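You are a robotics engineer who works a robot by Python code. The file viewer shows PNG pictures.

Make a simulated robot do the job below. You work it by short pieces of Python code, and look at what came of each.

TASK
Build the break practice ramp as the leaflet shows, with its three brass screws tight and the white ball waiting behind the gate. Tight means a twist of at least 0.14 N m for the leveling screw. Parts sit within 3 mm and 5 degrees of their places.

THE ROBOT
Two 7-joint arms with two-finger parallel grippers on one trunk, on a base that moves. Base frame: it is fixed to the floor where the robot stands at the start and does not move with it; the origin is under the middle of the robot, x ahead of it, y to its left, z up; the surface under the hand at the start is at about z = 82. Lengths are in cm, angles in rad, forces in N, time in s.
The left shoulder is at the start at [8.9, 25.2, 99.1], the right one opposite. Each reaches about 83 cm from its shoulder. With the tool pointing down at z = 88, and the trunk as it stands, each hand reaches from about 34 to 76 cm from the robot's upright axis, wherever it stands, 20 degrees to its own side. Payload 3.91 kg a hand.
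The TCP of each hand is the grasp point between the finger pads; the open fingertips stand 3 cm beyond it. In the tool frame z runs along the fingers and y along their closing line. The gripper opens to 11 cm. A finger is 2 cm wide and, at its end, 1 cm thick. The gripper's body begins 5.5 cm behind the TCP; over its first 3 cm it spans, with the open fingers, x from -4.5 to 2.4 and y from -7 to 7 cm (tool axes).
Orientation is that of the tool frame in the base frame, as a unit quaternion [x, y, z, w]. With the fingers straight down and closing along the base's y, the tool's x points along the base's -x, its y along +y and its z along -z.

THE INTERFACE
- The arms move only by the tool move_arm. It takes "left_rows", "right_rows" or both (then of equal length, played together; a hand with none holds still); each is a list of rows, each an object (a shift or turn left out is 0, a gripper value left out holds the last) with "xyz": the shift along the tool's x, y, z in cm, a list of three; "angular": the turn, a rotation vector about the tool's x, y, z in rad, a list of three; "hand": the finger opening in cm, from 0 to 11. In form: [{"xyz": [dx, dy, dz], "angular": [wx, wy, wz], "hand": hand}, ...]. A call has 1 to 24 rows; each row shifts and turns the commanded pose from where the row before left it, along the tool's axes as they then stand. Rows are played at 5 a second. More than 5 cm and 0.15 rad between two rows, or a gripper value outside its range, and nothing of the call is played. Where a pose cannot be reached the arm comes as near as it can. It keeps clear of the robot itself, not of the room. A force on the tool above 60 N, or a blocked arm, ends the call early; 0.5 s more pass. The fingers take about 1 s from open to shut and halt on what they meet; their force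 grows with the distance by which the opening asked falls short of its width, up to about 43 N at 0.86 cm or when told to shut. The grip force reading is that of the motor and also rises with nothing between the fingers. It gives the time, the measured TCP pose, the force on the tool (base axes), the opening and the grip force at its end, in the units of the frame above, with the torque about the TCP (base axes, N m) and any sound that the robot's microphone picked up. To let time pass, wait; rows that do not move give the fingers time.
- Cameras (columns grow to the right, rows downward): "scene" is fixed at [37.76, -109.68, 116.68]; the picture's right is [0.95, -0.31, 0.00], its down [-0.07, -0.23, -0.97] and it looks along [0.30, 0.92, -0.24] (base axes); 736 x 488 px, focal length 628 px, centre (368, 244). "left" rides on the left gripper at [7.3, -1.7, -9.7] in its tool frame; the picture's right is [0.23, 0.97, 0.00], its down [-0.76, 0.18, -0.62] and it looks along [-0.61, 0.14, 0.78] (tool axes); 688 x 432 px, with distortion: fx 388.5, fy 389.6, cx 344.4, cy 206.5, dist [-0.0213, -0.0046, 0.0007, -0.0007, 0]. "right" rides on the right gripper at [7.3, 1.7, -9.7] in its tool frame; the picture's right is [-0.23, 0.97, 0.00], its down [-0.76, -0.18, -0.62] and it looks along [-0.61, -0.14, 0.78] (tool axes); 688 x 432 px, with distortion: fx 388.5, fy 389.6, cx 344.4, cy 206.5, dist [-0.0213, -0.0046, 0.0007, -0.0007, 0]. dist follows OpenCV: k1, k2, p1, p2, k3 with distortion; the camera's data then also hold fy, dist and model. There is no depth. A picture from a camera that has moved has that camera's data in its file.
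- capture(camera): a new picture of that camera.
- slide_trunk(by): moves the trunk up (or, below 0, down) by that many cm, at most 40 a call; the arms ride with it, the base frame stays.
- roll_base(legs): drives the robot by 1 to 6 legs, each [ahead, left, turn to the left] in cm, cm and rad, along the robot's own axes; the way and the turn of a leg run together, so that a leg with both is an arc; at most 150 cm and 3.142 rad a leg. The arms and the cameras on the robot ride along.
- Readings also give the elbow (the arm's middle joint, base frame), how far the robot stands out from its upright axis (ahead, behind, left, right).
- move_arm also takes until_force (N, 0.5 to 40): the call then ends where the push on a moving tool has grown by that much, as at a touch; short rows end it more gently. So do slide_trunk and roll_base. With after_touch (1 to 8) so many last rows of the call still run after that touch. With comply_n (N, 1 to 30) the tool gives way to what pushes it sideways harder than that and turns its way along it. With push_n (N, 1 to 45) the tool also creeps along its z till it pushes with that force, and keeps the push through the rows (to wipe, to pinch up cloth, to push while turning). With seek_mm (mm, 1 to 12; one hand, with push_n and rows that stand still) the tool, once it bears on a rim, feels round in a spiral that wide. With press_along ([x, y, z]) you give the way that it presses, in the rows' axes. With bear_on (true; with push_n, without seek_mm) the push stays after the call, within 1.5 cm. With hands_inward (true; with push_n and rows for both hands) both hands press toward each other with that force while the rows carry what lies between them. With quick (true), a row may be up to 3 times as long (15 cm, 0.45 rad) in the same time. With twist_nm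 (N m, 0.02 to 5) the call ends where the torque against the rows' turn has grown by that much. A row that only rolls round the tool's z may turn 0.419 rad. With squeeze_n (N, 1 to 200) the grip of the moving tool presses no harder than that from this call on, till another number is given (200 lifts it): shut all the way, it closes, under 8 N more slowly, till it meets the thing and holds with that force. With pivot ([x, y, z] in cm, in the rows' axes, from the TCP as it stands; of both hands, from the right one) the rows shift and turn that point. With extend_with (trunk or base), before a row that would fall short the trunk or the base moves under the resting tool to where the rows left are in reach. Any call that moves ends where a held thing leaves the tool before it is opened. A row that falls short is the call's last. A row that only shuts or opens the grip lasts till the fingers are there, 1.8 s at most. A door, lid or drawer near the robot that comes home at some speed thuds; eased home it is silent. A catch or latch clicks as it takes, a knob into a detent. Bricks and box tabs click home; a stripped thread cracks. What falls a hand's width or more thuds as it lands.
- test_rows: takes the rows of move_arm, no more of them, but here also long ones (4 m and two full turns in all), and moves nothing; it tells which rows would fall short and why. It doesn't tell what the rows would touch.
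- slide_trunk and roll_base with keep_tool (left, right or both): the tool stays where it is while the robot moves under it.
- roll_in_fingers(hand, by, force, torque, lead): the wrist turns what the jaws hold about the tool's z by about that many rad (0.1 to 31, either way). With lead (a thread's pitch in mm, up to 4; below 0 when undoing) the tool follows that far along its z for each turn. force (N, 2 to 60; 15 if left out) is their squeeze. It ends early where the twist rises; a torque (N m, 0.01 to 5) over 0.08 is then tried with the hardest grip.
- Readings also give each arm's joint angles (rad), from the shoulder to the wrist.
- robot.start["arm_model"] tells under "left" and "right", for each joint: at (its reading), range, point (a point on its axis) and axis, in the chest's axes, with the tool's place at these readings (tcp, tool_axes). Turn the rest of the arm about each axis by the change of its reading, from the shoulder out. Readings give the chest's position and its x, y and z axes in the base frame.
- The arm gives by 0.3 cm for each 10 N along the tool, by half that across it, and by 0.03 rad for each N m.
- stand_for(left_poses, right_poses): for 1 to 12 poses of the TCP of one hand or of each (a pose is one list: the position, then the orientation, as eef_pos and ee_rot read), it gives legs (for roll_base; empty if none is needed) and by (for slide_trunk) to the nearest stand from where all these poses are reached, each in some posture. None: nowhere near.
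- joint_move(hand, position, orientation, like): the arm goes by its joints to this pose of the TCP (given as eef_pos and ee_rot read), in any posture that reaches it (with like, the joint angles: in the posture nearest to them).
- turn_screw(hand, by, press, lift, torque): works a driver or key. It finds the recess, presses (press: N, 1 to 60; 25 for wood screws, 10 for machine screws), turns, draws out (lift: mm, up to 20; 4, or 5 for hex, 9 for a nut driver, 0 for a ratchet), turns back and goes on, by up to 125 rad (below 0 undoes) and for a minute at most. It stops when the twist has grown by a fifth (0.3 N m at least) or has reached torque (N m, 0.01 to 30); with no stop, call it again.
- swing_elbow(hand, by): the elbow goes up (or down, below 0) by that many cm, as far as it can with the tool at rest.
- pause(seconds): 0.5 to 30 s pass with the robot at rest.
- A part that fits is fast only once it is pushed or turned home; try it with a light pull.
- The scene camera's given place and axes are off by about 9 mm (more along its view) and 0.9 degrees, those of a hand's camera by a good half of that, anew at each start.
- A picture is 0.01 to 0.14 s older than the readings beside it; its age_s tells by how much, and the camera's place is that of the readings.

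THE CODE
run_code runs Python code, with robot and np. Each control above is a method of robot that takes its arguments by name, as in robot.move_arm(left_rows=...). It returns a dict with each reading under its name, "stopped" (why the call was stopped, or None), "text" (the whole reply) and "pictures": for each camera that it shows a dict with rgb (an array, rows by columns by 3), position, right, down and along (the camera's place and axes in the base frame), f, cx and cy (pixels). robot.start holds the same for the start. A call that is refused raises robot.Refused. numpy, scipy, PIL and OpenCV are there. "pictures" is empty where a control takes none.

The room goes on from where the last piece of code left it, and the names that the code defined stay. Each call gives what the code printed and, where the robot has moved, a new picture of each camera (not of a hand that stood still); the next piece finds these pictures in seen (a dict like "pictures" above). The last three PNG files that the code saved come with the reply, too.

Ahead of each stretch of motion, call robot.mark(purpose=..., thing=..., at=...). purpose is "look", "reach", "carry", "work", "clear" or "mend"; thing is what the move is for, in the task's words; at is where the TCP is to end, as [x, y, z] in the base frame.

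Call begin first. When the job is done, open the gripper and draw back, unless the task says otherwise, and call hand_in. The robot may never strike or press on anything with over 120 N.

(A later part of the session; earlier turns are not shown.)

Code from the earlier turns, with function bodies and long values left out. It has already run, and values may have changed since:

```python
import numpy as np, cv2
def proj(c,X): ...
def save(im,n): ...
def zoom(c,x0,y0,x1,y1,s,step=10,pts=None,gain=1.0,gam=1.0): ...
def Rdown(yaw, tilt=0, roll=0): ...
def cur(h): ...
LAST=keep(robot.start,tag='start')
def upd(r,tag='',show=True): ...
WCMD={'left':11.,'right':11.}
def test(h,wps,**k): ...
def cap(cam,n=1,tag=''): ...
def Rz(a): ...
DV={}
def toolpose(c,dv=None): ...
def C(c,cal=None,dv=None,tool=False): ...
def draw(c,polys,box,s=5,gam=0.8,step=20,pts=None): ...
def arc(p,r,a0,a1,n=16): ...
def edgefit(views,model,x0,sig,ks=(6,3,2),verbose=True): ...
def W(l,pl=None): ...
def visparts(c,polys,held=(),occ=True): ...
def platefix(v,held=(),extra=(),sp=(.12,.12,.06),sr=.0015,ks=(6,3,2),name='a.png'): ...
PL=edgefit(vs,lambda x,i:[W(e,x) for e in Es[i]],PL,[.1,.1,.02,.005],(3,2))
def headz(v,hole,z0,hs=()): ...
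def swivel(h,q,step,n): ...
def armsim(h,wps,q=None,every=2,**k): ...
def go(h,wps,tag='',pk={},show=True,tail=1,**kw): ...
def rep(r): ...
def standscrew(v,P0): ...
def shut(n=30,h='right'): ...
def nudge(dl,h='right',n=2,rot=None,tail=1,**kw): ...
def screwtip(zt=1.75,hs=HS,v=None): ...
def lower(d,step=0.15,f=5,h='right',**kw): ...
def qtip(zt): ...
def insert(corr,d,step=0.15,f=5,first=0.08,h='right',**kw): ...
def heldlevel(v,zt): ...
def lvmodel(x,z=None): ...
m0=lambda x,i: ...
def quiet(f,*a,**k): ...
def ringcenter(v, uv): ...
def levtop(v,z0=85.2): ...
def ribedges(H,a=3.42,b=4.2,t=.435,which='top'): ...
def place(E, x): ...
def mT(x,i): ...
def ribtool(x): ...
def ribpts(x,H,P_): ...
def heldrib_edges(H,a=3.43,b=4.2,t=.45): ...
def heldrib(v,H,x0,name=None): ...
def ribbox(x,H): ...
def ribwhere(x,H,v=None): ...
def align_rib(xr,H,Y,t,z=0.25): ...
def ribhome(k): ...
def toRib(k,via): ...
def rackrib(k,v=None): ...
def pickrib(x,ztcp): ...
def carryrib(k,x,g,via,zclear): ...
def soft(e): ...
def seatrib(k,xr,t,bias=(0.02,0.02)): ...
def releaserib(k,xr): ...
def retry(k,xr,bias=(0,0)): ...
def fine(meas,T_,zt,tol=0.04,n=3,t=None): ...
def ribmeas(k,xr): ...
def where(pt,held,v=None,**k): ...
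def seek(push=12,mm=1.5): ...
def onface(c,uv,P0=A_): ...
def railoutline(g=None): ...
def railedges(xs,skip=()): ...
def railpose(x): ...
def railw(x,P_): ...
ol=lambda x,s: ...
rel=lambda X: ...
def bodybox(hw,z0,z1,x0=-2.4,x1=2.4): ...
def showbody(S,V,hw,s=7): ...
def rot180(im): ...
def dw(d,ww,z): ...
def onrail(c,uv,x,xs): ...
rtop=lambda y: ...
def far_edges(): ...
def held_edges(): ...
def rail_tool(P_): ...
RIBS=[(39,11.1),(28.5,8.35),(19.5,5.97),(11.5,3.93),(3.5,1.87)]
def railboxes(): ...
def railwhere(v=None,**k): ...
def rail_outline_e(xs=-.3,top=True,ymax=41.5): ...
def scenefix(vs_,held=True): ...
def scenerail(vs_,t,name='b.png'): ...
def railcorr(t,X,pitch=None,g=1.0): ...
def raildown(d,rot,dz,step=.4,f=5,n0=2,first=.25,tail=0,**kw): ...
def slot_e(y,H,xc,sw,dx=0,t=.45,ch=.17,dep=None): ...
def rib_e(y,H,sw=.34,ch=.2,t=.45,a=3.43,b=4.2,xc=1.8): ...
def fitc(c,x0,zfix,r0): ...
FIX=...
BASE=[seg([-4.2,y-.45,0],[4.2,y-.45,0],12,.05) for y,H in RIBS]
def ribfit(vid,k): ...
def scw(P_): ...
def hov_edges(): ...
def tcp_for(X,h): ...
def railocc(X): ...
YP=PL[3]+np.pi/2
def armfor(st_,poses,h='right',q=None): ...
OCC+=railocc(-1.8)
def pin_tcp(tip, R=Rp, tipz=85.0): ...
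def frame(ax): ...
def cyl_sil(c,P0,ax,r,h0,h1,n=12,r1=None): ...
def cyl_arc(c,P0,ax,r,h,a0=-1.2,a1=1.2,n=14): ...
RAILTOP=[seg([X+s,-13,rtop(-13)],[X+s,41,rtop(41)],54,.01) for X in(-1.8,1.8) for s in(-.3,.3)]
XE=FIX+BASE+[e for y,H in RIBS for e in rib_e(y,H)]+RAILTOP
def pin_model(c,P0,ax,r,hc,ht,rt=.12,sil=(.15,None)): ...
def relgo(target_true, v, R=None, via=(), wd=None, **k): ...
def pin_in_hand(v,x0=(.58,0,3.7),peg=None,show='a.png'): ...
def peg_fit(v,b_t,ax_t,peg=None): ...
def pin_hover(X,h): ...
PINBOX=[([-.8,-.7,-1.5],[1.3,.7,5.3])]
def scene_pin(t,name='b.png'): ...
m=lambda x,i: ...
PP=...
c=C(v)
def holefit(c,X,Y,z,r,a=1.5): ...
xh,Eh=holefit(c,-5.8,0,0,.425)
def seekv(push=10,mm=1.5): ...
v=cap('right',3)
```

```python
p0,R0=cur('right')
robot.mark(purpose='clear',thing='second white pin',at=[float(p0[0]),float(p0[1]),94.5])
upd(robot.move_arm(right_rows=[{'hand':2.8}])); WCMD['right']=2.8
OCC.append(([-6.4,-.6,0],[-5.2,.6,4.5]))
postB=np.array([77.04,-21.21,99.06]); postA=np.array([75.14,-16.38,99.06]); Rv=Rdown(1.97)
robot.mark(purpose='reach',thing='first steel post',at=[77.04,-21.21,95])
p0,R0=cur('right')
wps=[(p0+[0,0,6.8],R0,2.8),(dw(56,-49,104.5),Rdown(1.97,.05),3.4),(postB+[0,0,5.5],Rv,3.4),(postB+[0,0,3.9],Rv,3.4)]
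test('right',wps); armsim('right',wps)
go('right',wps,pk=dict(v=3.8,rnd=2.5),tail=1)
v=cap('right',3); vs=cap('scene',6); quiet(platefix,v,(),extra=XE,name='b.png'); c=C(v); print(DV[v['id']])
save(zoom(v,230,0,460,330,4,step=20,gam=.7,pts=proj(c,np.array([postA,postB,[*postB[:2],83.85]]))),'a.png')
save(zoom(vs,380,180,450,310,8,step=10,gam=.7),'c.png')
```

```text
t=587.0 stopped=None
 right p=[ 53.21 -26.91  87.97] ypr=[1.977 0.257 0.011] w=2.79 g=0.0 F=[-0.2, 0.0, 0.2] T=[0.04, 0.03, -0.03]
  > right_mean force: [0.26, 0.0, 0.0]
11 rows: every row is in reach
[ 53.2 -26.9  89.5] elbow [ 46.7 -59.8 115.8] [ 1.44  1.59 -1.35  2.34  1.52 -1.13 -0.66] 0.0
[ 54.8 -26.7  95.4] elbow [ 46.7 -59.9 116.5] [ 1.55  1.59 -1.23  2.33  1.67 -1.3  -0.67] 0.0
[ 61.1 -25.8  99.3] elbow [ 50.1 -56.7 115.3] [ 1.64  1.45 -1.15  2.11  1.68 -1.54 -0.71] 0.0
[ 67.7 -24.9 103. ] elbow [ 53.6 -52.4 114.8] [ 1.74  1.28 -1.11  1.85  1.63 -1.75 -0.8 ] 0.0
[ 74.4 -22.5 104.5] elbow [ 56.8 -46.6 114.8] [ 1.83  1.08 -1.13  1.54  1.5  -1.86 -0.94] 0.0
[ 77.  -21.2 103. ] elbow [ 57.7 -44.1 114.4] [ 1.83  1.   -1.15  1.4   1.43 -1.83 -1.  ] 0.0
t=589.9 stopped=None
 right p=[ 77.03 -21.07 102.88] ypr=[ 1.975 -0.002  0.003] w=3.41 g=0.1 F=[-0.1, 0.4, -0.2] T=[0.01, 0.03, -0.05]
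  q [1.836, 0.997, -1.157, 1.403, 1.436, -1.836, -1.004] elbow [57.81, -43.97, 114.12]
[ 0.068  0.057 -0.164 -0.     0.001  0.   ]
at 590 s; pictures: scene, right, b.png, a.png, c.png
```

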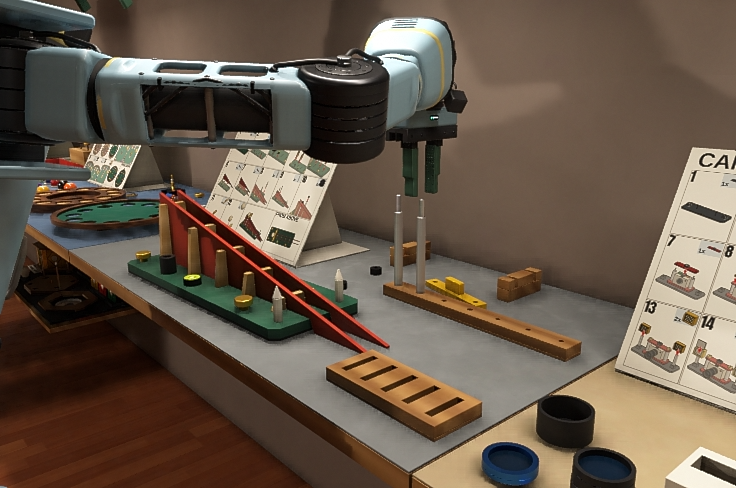

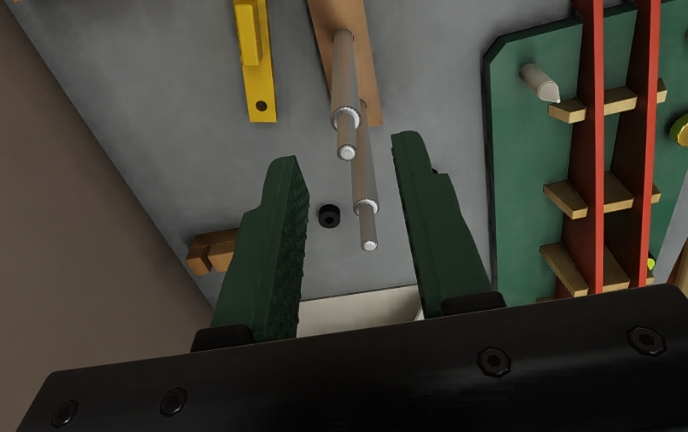

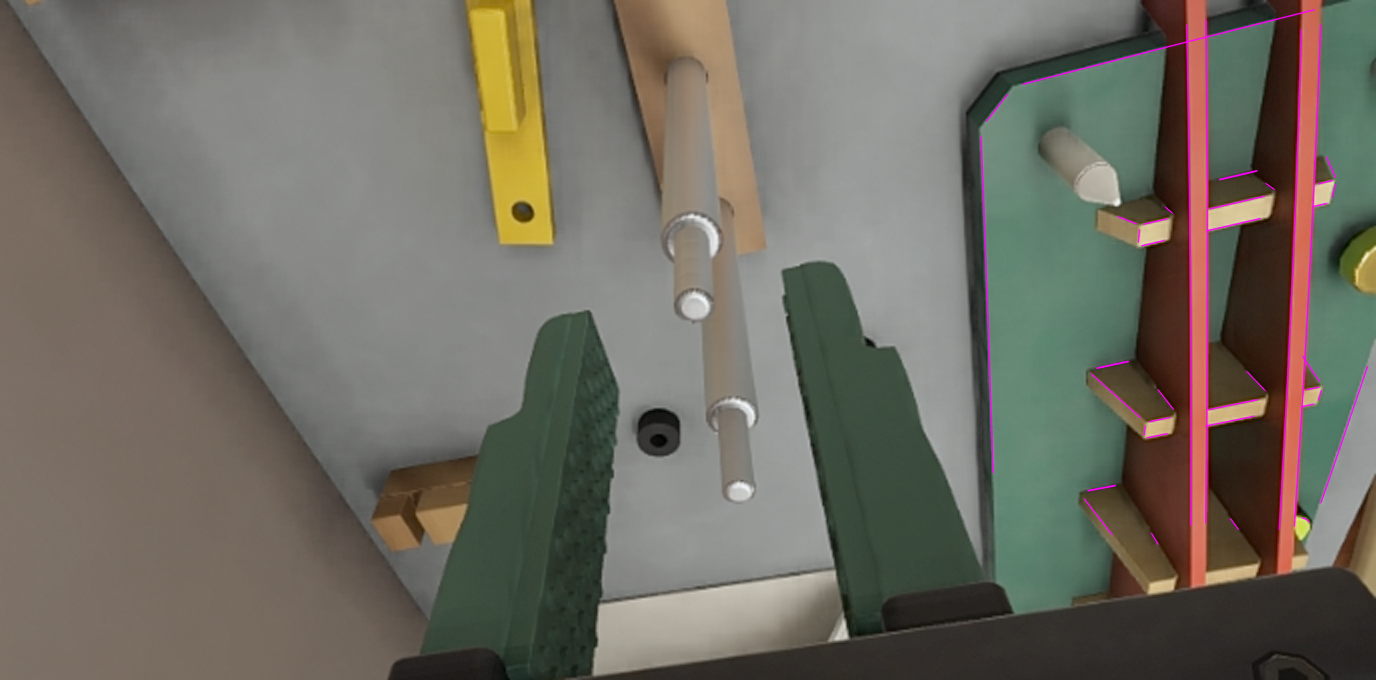

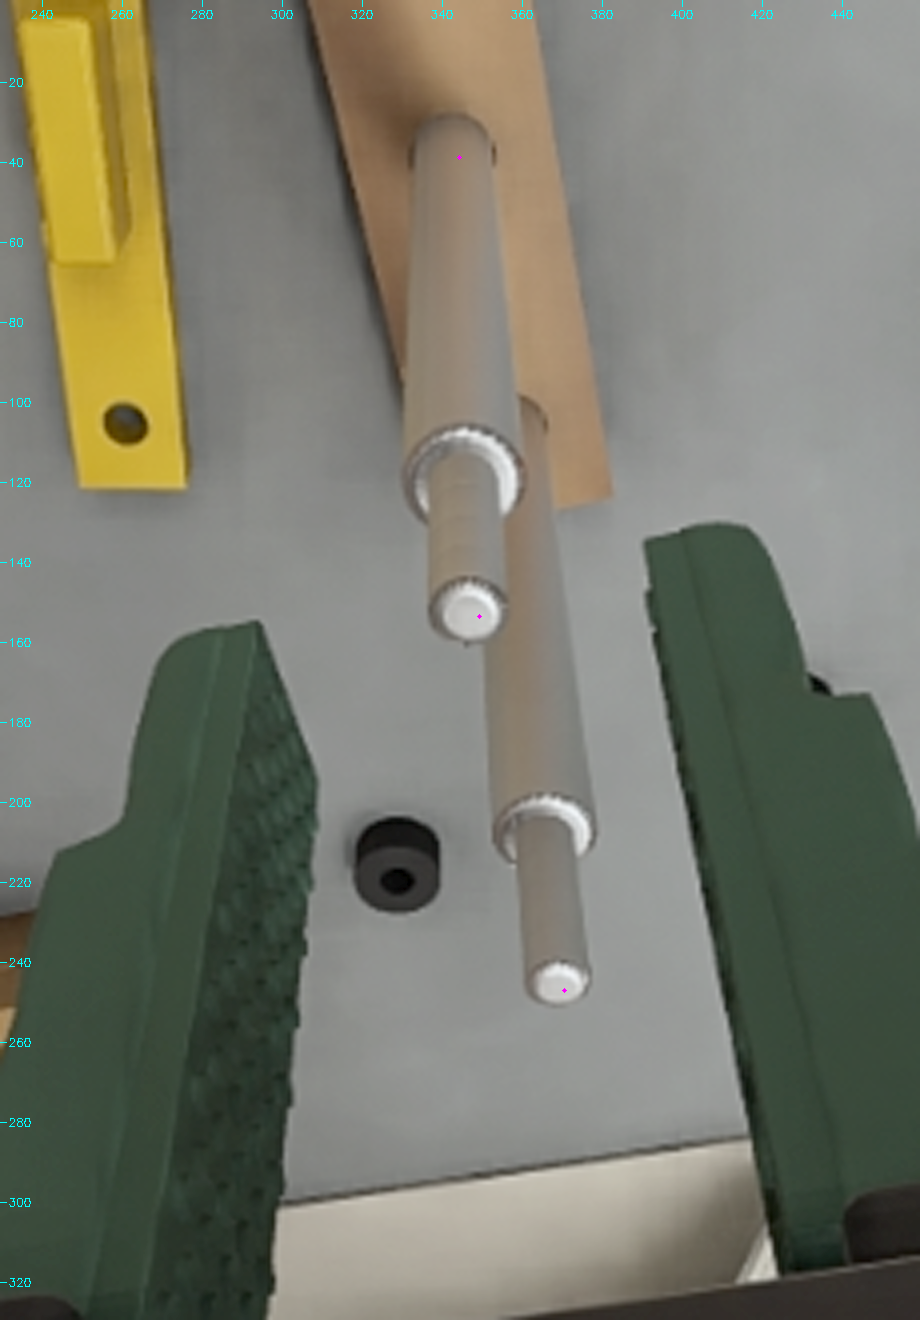

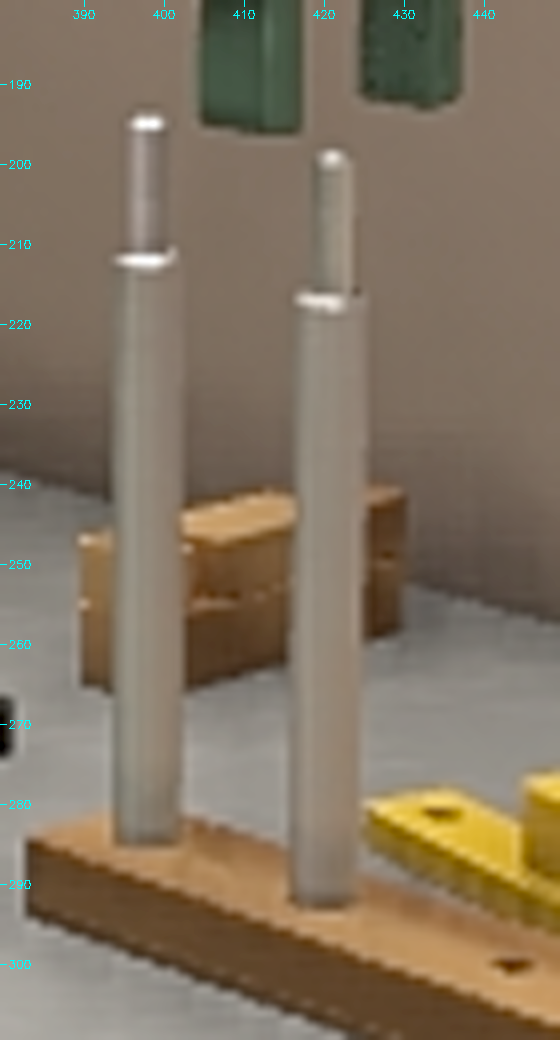

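```python
ZS=83.8; VPB=v
cs=C(vs)
def post_hand(c,P0,ax,R1,r2,hs,ht,lo=.3,base=True):
    E=cyl_sil(c,P0,ax,R1,lo,hs-.4,24)+cyl_sil(c,P0,ax,r2,hs+.8,ht-.3,8)+[cyl_arc(c,P0,ax,r2-.02,ht-.1,np.pi-1.3,np.pi+1.3,10)]
    if base: E.append(cyl_arc(c,P0,ax,R1+.02,0,-1,1,10))
    return E
def post_scene(c,P0,ax,R1,r2,hs,ht):
    return cyl_sil(c,P0,ax,R1,.3,hs-.4,24)+cyl_sil(c,P0,ax,r2,hs+.6,ht-.5,6)+[cyl_arc(c,P0,ax,r2-.1,ht,np.pi-.8,np.pi+.8,5),cyl_arc(c,P0,ax,R1,0,-.9,.9,6)]
def m(x,i):
    P0=np.array([x[0],x[1],ZS]); ax=[x[2],x[3],1]
    return post_hand(c,P0,ax,*x[4:8]) if i==0 else post_scene(cs,P0+x[8]*cs['right']+[0,0,x[9]],ax,*x[4:8])
xpb=edgefit([c,cs],m,[77.1,-21.2,0,0,.7,.4,12.5,15.25,0,0],[.2,.2,.01,.01,.05,.05,.01,.3,.2,.2],(4,2,1.5))
save(np.hstack([draw(c,m(xpb,0),(310,15,390,175),6,step=10,gam=.7),draw(cs,m(xpb,1),(400,180,440,300),8,step=10,gam=.7)]),'a.png')
```

```text
edgefit [ 77.144 -21.236   0.003  -0.007   0.67    0.384  12.5    15.382  -0.094  -0.054] sd [0.011 0.02  0.001 0.003 0.006 0.007 0.01  0.066 0.022 0.045] med px 0.22 out 0.02 n 155
at 590 s; pictures: a.png
```

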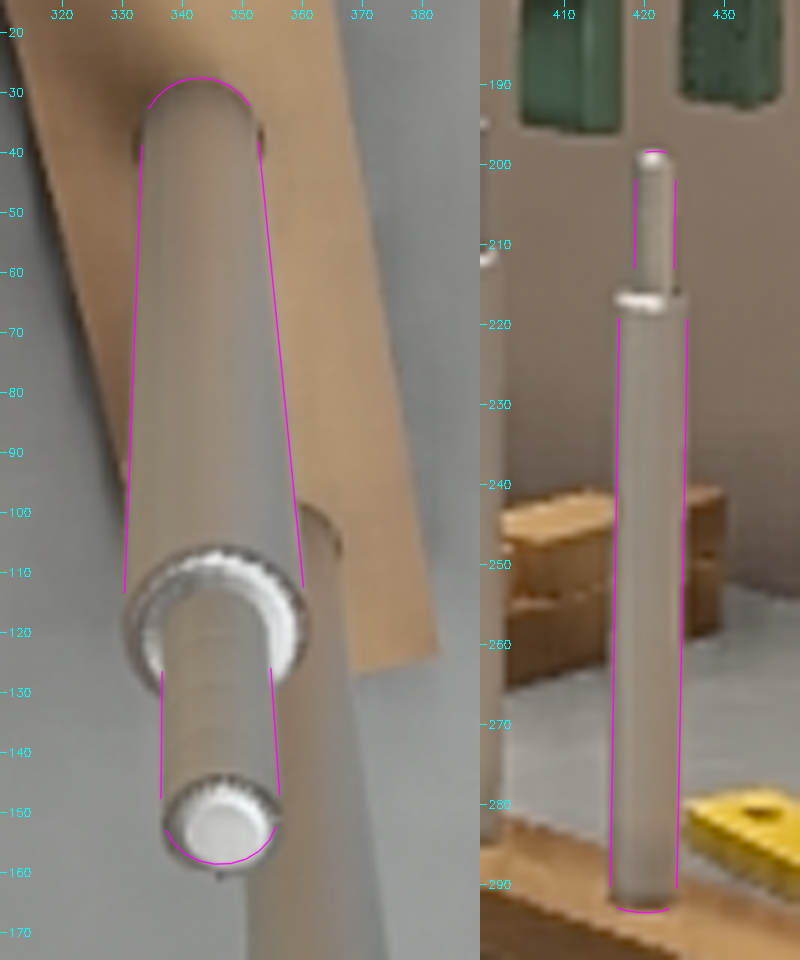

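```python
gP=np.array([77.14,-21.25,95.0])
relgo(gP,v,Rv,via=[gP+[0,0,4]],pk=dict(v=2.2),tail=1)
v1=cap('right',3); quiet(platefix,v1,(),extra=XE,name=None); c=C(v1); tp,tR=toolpose(v1)
def post_fit_world(c,x0,hs=12.5,ht=15.3):
    m=lambda x,i:post_hand(c,np.array([x[0],x[1],ZS]),[x[2],x[3],1],.69,.39,hs,ht)[:4]+[cyl_arc(c,[x[0],x[1],ZS],[0,0,1],.71,0,-1,1,10),cyl_arc(c,[x[0],x[1],ZS],[x[2],x[3],1],.67,hs-.05,-1.2,1.2,10)]
    x=edgefit([c],m,[*x0,0,0],[.2,.2,.006,.004],(4,2,1.5)); return x,m(x,0)
x,Em=post_fit_world(c,gP[:2]); pt=(np.array([[x[0],x[1],ZS],[x[0]+11*x[2],x[1]+11*x[3],ZS+11]])-tp)@tR; print(DV[v1['id']],'post in tool',pt)
save(draw(c,Em,(280,40,440,330),4,step=10,gam=.7),'a.png')
if abs(pt[1,1])<.13 and abs(pt[1,0])<.4:
    shut(30); vg=cap('right',3)
```

```text
t=591.5 stopped=None
 right p=[ 77.12 -21.44  95.23] ypr=[ 1.965  0.004 -0.002] w=3.41 g=0.1 F=[1.6, -0.5, 0.7] T=[0.0, 0.02, -0.02]
  q [1.7, 1.023, -1.203, 1.421, 1.407, -1.66, -1.002] elbow [57.04, -44.9, 112.03]
edgefit [ 77.089 -21.214  -0.002   0.006] sd [0.008 0.014 0.001 0.001] med px 0.26 out 0.04 n 83
[-0.055  0.192 -0.145  0.001 -0.001 -0.   ] post in tool [[ 0.029  0.009 11.285]
 [-0.094 -0.036  0.285]]
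t=592.7 stopped=None
 right p=[ 77.13 -21.44  95.22] ypr=[ 1.965  0.004 -0.002] w=1.32 g=27.7 F=[0.9, -0.8, 0.5] T=[0.0, -0.01, 0.0]
  > right_mean force: [0.16, 0.09, -0.05]
at 593 s; pictures: scene, right, a.png
```

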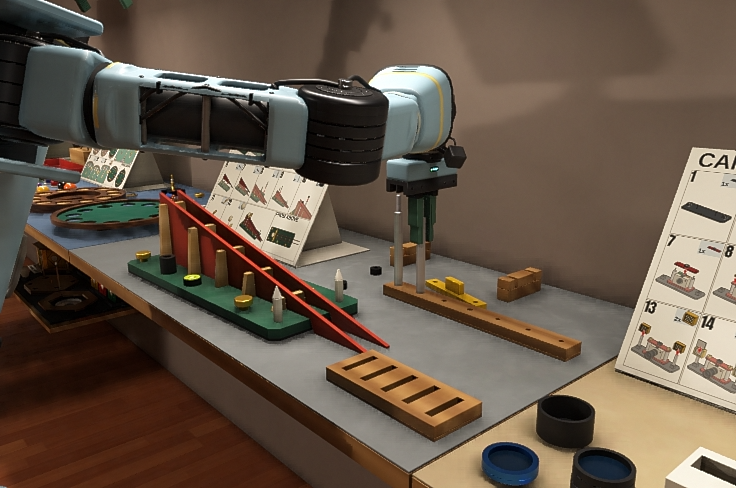

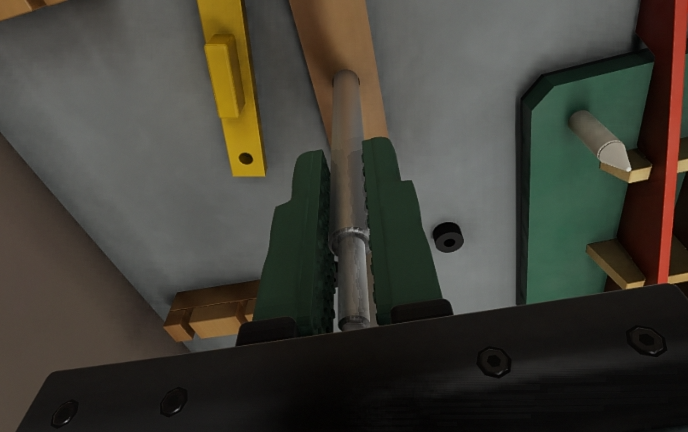

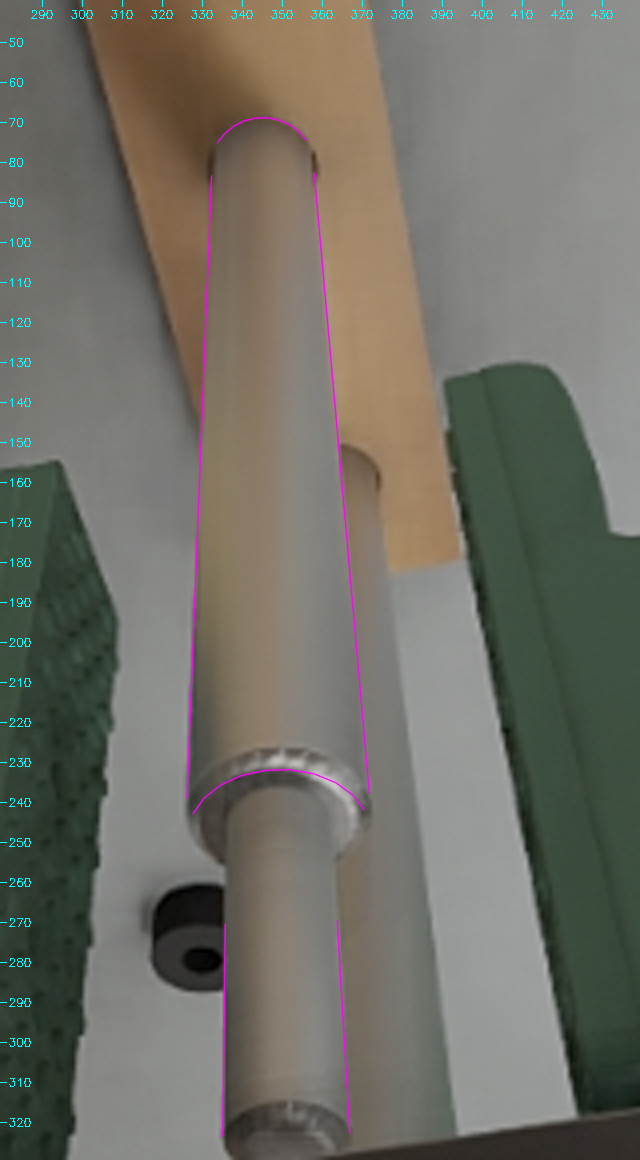

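```python
quiet(platefix,vg,(),extra=XE,name=None); cg=C(vg); tpg,tRg=toolpose(vg)
xg=edgefit([cg],lambda x,i:[cyl_arc(cg,[x[0],x[1],ZS],[0,0,1],.70,0,-1,1,10)],x[:2],[.1,.1],(3,2,1.5))
b_t=(np.array([*xg,ZS])-tpg)@tRg; ax_t=tRg.T@[0,0,1]; print(b_t,ax_t)
Rk=Rdown(YP-0.02)
robot.mark(purpose='carry',thing='first steel post',at=[float(a) for a in W([-5.8,33,11.5])])
p0,R0=cur('right'); hv=W([-5.8,33,3+1.3+12.8])
wps=[(p0+[0,0,4],R0,None),(dw(58,-48,103),Rv,None),(W([4,14,23.7]),Rk,None),(W([-5.8,33,24]),Rk,None),(hv,Rk,None)]
pk=dict(v=3.6,rnd=2)
test('right',wps,**pk); armsim('right',wps,**pk)
go('right',wps,pk=pk,tail=2)
v=cap('right',3); vs=cap('scene',8)
save(zoom(v,300,20,400,140,8,step=10,gam=.6),'a.png')
save(zoom(vs,135,130,205,280,7,step=10,gam=.6),'b.png')
```

```text
edgefit [ 77.07  -21.231] sd [0.023 0.015] med px 0.16 out 0.00 n 10
[ 0.048  0.042 11.268] [-0.005 -0.004 -1.   ]
19 rows: every row is in reach
[ 77.1 -21.4  96.6] elbow [ 57.4 -45.  112.3] [ 1.72  1.03 -1.2   1.43  1.42 -1.69 -1.  ] 0.0
[ 74.2 -22.2 101.3] elbow [ 56.8 -46.9 113.8] [ 1.78  1.09 -1.16  1.57  1.47 -1.79 -0.91] 0.0
[ 68.9 -20.4 103.8] elbow [ 56.6 -47.5 114.4] [ 1.8   1.11 -1.13  1.78  1.54 -1.85 -0.73] 0.0
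[ 63.7 -16.1 105.4] elbow [ 57.7 -44.7 114.6] [ 1.83  1.02 -1.13  1.9   1.59 -1.89 -0.51] 0.0
[ 58.5 -11.7 106.9] elbow [ 58.9 -40.6 115. ] [ 1.87  0.89 -1.13  1.98  1.65 -1.92 -0.3 ] 0.0
[ 53.2  -7.4 107.7] elbow [ 59.6 -35.5 115.5] [ 1.91  0.74 -1.14  2.03  1.69 -1.93 -0.09] 0.0
[ 47.7  -3.2 107.8] elbow [ 59.4 -29.6 115.9] [ 1.93  0.56 -1.17  2.04  1.7  -1.92  0.1 ] 0.0
[ 42.2   1.  107.9] elbow [ 58.  -23.4 116.6] [ 1.96  0.37 -1.21  2.01  1.7  -1.9   0.26] 0.0
[ 38.9   3.6 105.3] elbow [ 56.7 -20.  115.5] [ 1.93  0.27 -1.27  1.99  1.64 -1.85  0.33] 0.0
[ 38.9   3.6 101.1] elbow [ 56.8 -20.5 113.1] [ 1.87  0.28 -1.33  2.01  1.55 -1.8   0.32] 0.0
t=597.2 stopped=None
 right p=[ 38.87   3.52 101.  ] ypr=[ 1.991 -0.001 -0.003] w=1.32 g=27.2 F=[0.2, -0.7, -0.7] T=[0.01, -0.01, 0.0]
  > right_mean force: [-0.43, 0.42, -0.44]
  q [2.016, 0.312, -1.484, 2.018, 1.632, -1.649, 0.318] elbow [56.95, -21.38, 117.11]
at 597 s; pictures: scene, right, a.png, b.png
```

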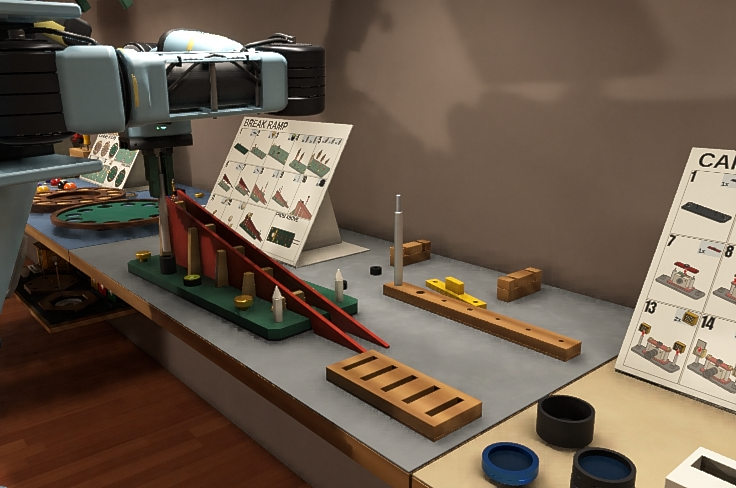

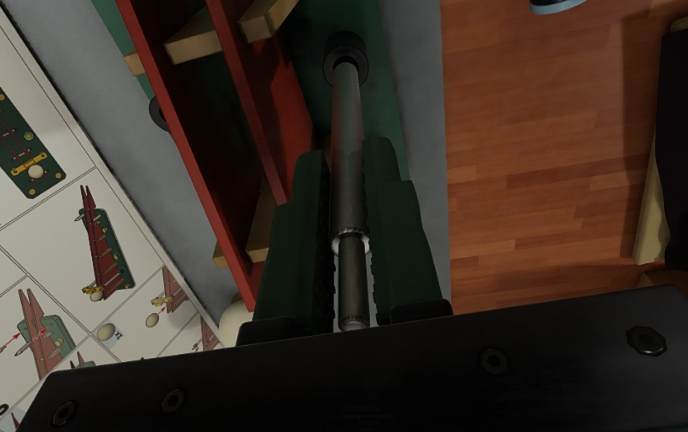

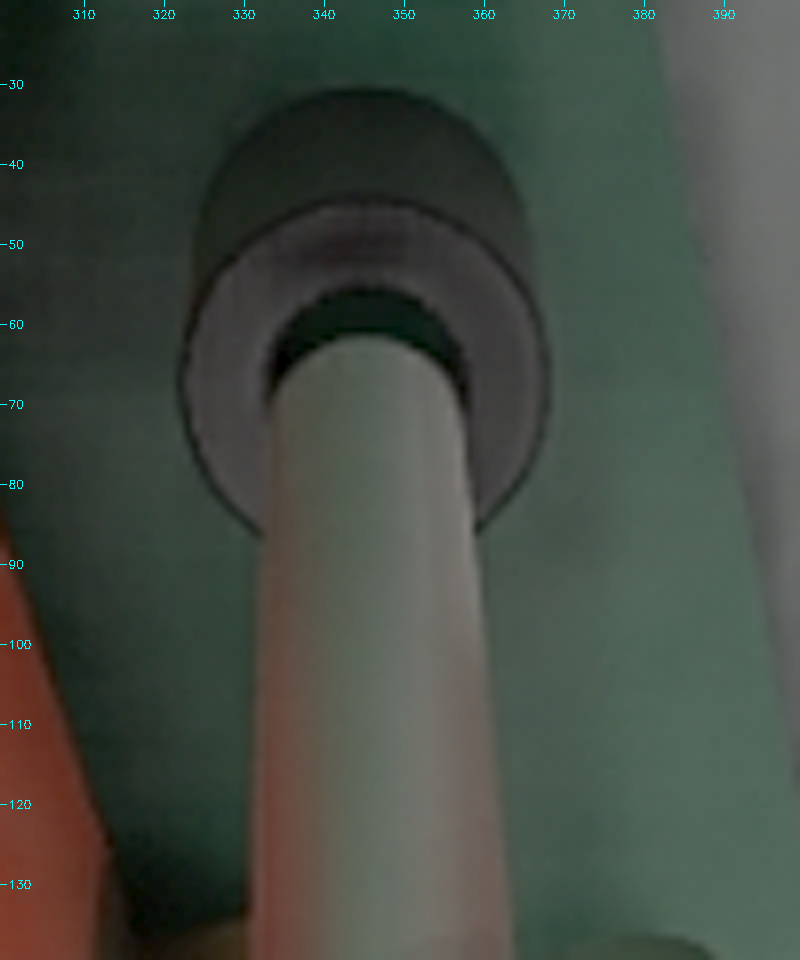

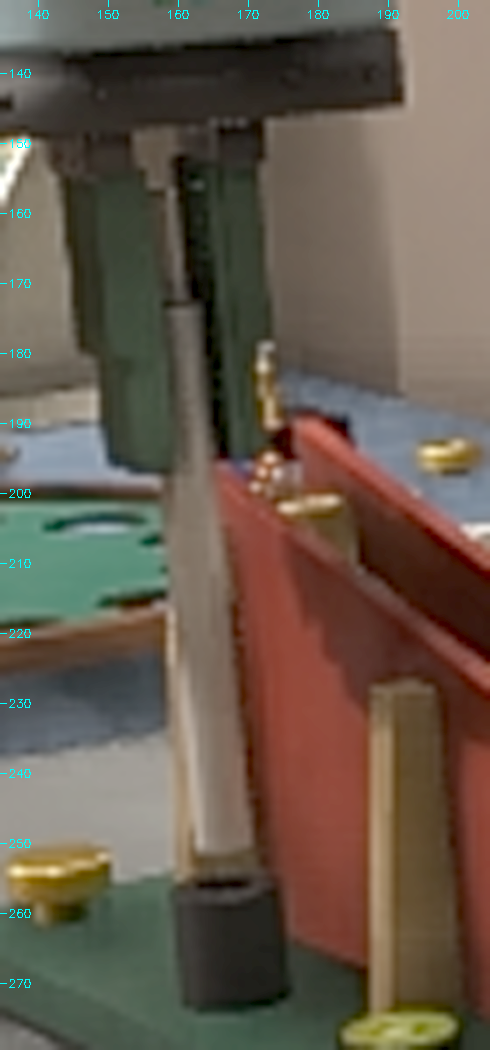

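```python
POSTBOX=[([-.75,-.72,-4.3],[.75,.72,13])]
def post_in_hand(v,b_t,ax_t,L=None):
    ct=C(v,tool=True)
    def m(x,i):
        P0=b_t+[x[0],x[1],0]; ax=ax_t+[x[2],x[3],0]
        return [cyl_arc(ct,P0,ax,x[4]-.02,-x[5],-1.1,1.1)]+cyl_sil(ct,P0,ax,x[4],-x[5]+.5,6.3,16)
    x=edgefit([ct],m,[0,0,0,0,.675,L or 1.5],[.02 if L is None else .05,.05,.002,.005,.02,.4 if L is None else .01],(4,2,1.5))
    P0=b_t+[x[0],x[1],0]; ax=frame(ax_t+[x[2],x[3],0]); return x,np.array([P0-ax*x[5],P0+11*ax]),m(x,0)
xq,PQ,Eq=post_in_hand(v,b_t,ax_t); print(PQ)
def sockfit(c,X):
    m=lambda x,i:[cyl_arc(c,W([x[0],x[1],3]),[0,0,1],x[2],0,-1.4,1.4,16),cyl_arc(c,W([x[0],x[1],3]),[0,0,1],x[3],0,-2.3,2.3,24)]
    x=edgefit([c],m,[X,33,.73,1.41],[.1,.1,.02,.02],(3,2,1.5)); return x,m(x,0)
def post_where(X,v=None):
    v=v or cap('right',3); t=where(PQ,POSTBOX,v,name='b.png'); c=C(v); xs,Es=sockfit(c,X); tp,tR=toolpose(v)
    save(draw(c,Es+[tp+e@tR.T for e in Eq],(310,30,380,120),10,step=10,gam=.6),'a.png'); print('error',xs[:2]-t[0,:2],'height',t[0,2]-3); return xs[:2]-t[0,:2],t
XE=FIX[1:2]+BASE+[e for y,H in RIBS for e in rib_e(y,H)]+RAILTOP+[arc([X,33,3],r_,0,2*np.pi*23/24,24) for X in(-5.8,5.8) for r_ in(.735,1.41)]
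e,t=post_where(-5.8,v)
c,Wc,_=scenefix(vs); P0=Wc(t[0]); ax=frame(Wc(t[1])-P0)
save(draw(c,[cyl_arc(c,P0,ax,.67,0,-1.5,1.5)]+cyl_sil(c,P0,ax,.675,0,9)+[Wc(arc([-5.8,33,3],r_,0,2*np.pi,24)) for r_ in(.735,1.41)],(150,235,185,275),22,step=10,gam=.6),'c.png')
```

```text
edgefit [-0.    -0.015  0.     0.002  0.691  1.182] sd [0.02  0.01  0.002 0.002 0.006 0.069] med px 0.07 out 0.00 n 44
[[ 0.054  0.028 12.45 ]
 [-0.002  0.007  0.268]]
local [[-5.834 32.763  4.416]
 [-5.844 32.831 16.598]] dv [ 0.028 -0.102 -0.135] ypr [ 1.552 -0.001 -0.003]
edgefit [-5.812 32.989  0.769  1.373] sd [0.01  0.014 0.012 0.009] med px 0.31 out 0.00 n 40
error [0.022 0.226] height 1.4156298881345881
edgefit [-0.132 -0.211  0.212  0.002 -0.001  0.005] sd [0.013 0.078 0.023 0.001 0.001 0.001] med px 0.37 out 0.12 n 615
at 597 s; pictures: b.png, a.png, c.png
```

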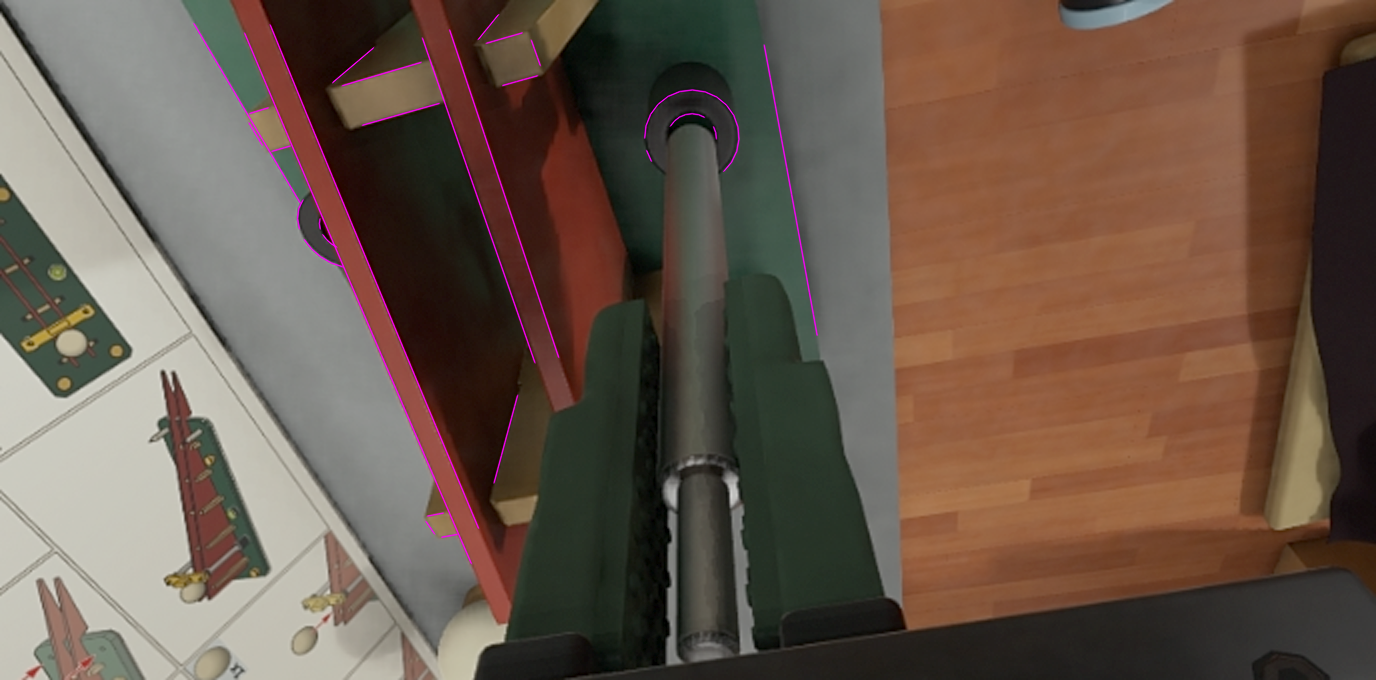

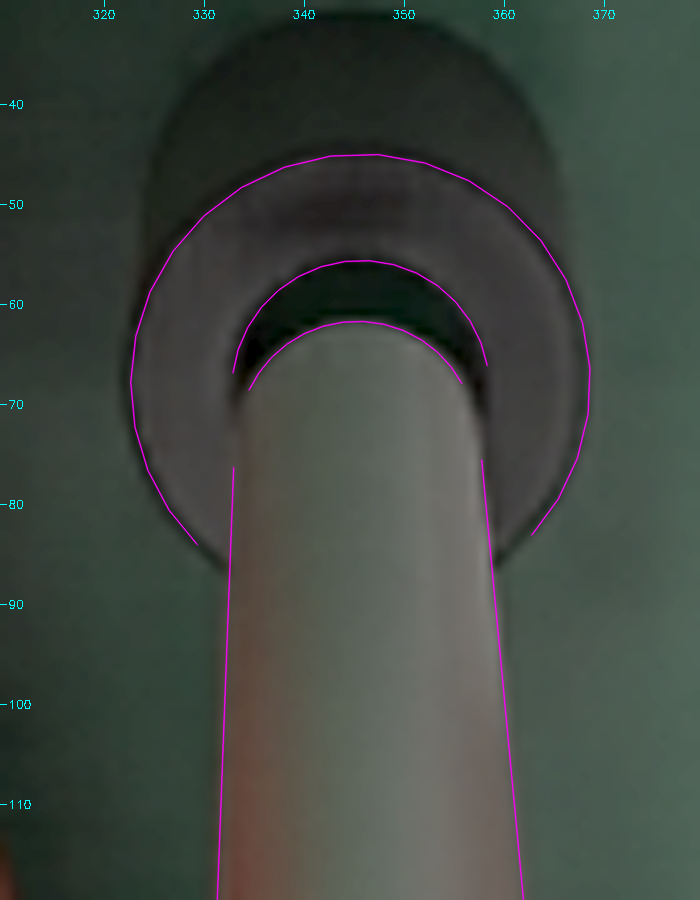

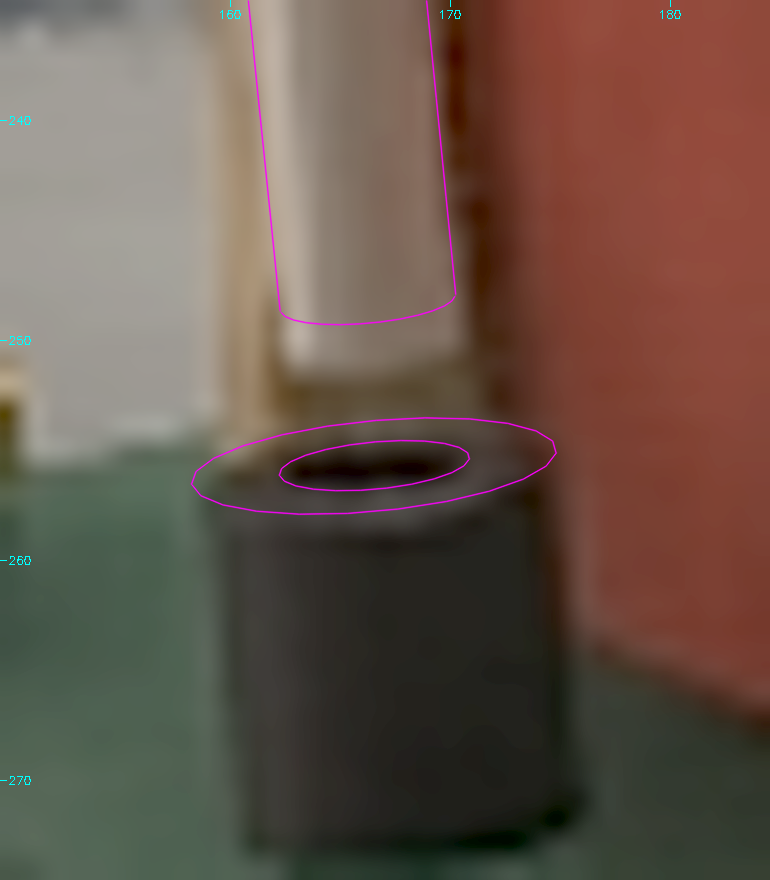

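```python
xq,PQ,Eq=post_in_hand(v,b_t,ax_t,L=1.52); print(PQ)
e,t=post_where(-5.8,v)
nudge([e[0],e[1],-(t[0,2]-3-0.25)],n=2,tail=2)
e,t=post_where(-5.8)
```

```text
edgefit [-0.107 -0.036  0.     0.001  0.695  1.518] sd [0.016 0.009 0.002 0.002 0.007 0.01 ] med px 0.15 out 0.04 n 45
[[-0.053  0.01  12.786]
 [-0.105 -0.022  0.268]]
local [[-5.813 32.868  4.08 ]
 [-5.814 32.933 16.598]] dv [ 0.028 -0.102 -0.135] ypr [ 1.552 -0.001 -0.003]
edgefit [-5.812 32.989  0.769  1.373] sd [0.01  0.014 0.012 0.009] med px 0.31 out 0.00 n 40
error [0.001 0.121] height 1.079544089588679
t=598.1 stopped=None
 right p=[ 38.7    3.65 100.17] ypr=[ 1.991 -0.003 -0.002] w=1.32 g=26.5 F=[0.4, 0.1, -1.4] T=[0.0, 0.01, -0.01]
  > right_mean force: [-0.11, -0.23, -0.74]
local [[-5.84  33.12   3.334]
 [-5.841 33.212 15.852]] dv [ 0.055  0.009 -0.05 ] ypr [ 1.552 -0.003 -0.003]
edgefit [-5.807 32.968  0.766  1.379] sd [0.01  0.014 0.012 0.009] med px 0.35 out 0.03 n 40
error [ 0.033 -0.152] height 0.3342766848550123
at 598 s; pictures: scene, right, b.png, a.png
```

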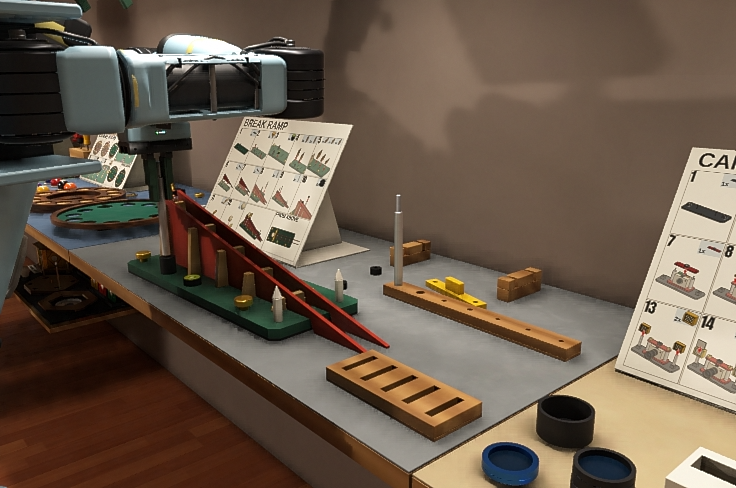

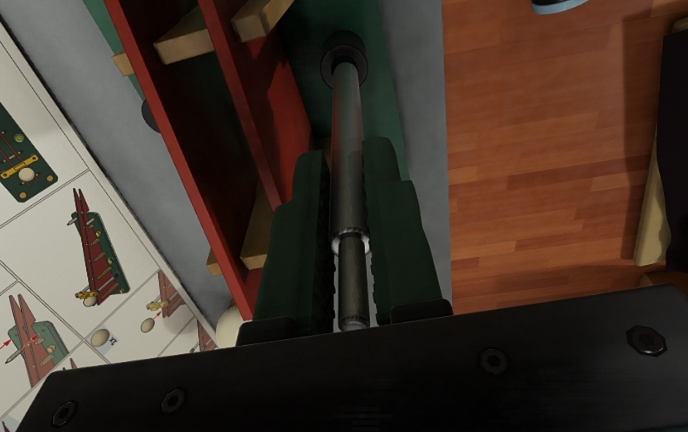

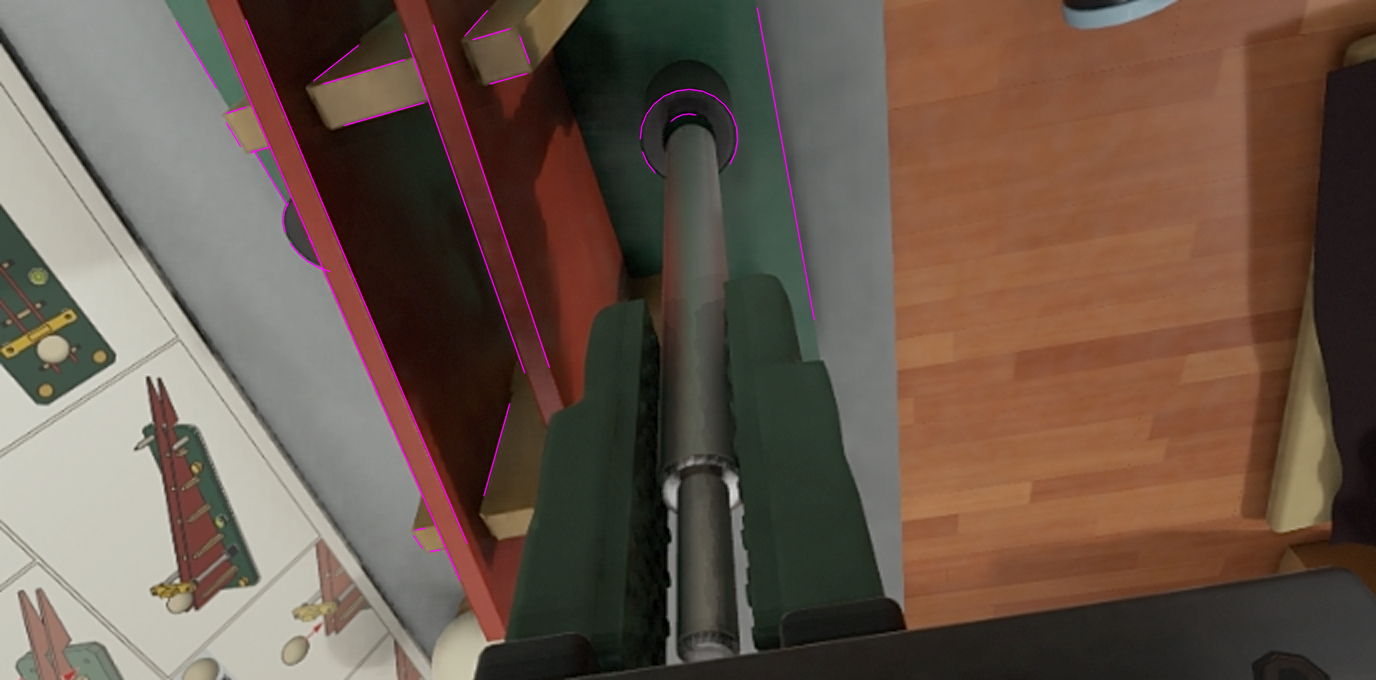

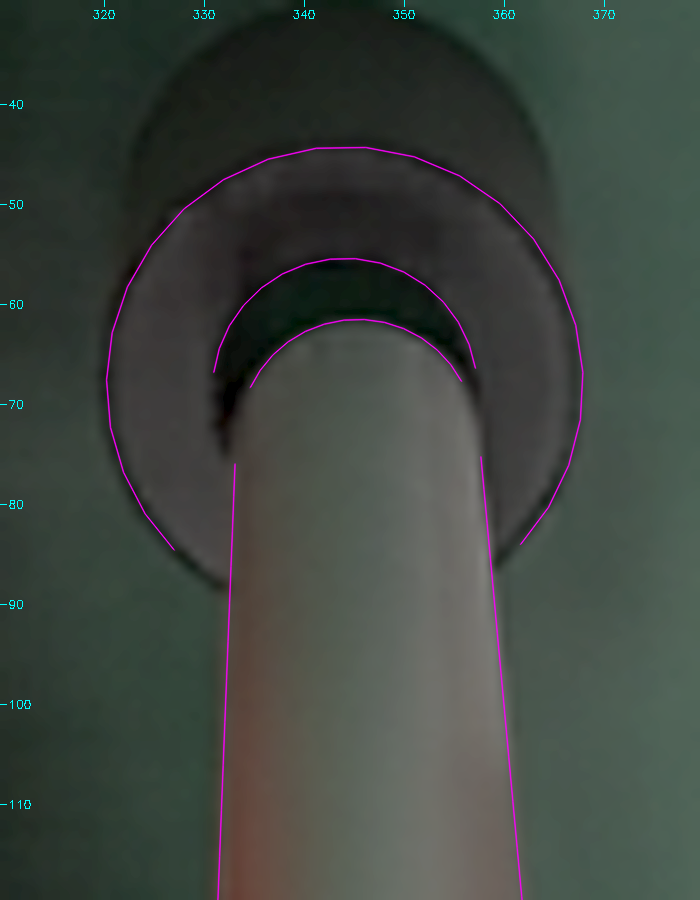

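```python
insert([0.02,-0.10],4.4,step=.2,f=5,first=.03)
t=where(PQ,POSTBOX,name=None)
```

```text
t=603.2 stopped=None
 right p=[38.94  3.56 95.75] ypr=[ 1.991 -0.009 -0.001] w=1.32 g=27.5 F=[1.3, -2.8, 1.6] T=[-0.25, -0.08, 0.01]
local [[-5.773 32.927 -1.067]
 [-5.736 33.104 11.45 ]] dv [-0.045  0.048 -0.032] ypr [ 1.552 -0.01   0.   ]
at 603 s; pictures: scene, right
```

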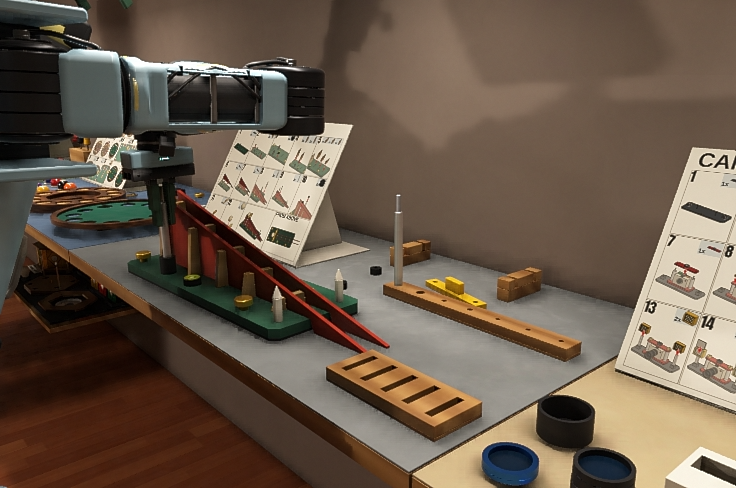

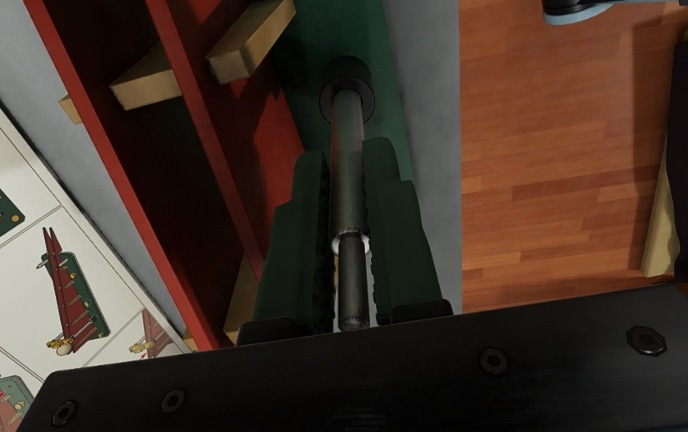

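```python
robot.mark(purpose='work',thing='first steel post',at=[38.9,3.56,95.5])
p,R=cur('right')
upd(robot.move_arm(right_rows=[{'xyz':list(map(float,R.T@Rz(PL[3])@[0,-0.08,0]))},{'xyz':[0,0,0]},{'xyz':[0,0,0]}],push_n=11))
t=where(PQ,POSTBOX,name=None)
save(zoom(LAST['right'],290,40,410,330,4,step=10,gam=.5),'a.png')
```

```text
t=604.1 stopped=None
 right p=[38.87  3.57 95.52] ypr=[ 1.994 -0.007  0.   ] w=1.32 g=27.4 F=[-0.7, -3.6, 10.2] T=[-0.25, 0.05, -0.01]
  > right_mean force: [-0.06, -2.91, 6.47]
local [[-5.768 32.929 -1.311]
 [-5.715 33.072 11.207]] dv [ 0.059  0.017 -0.045] ypr [ 1.553 -0.007  0.002]
at 604 s; pictures: scene, a.png
```

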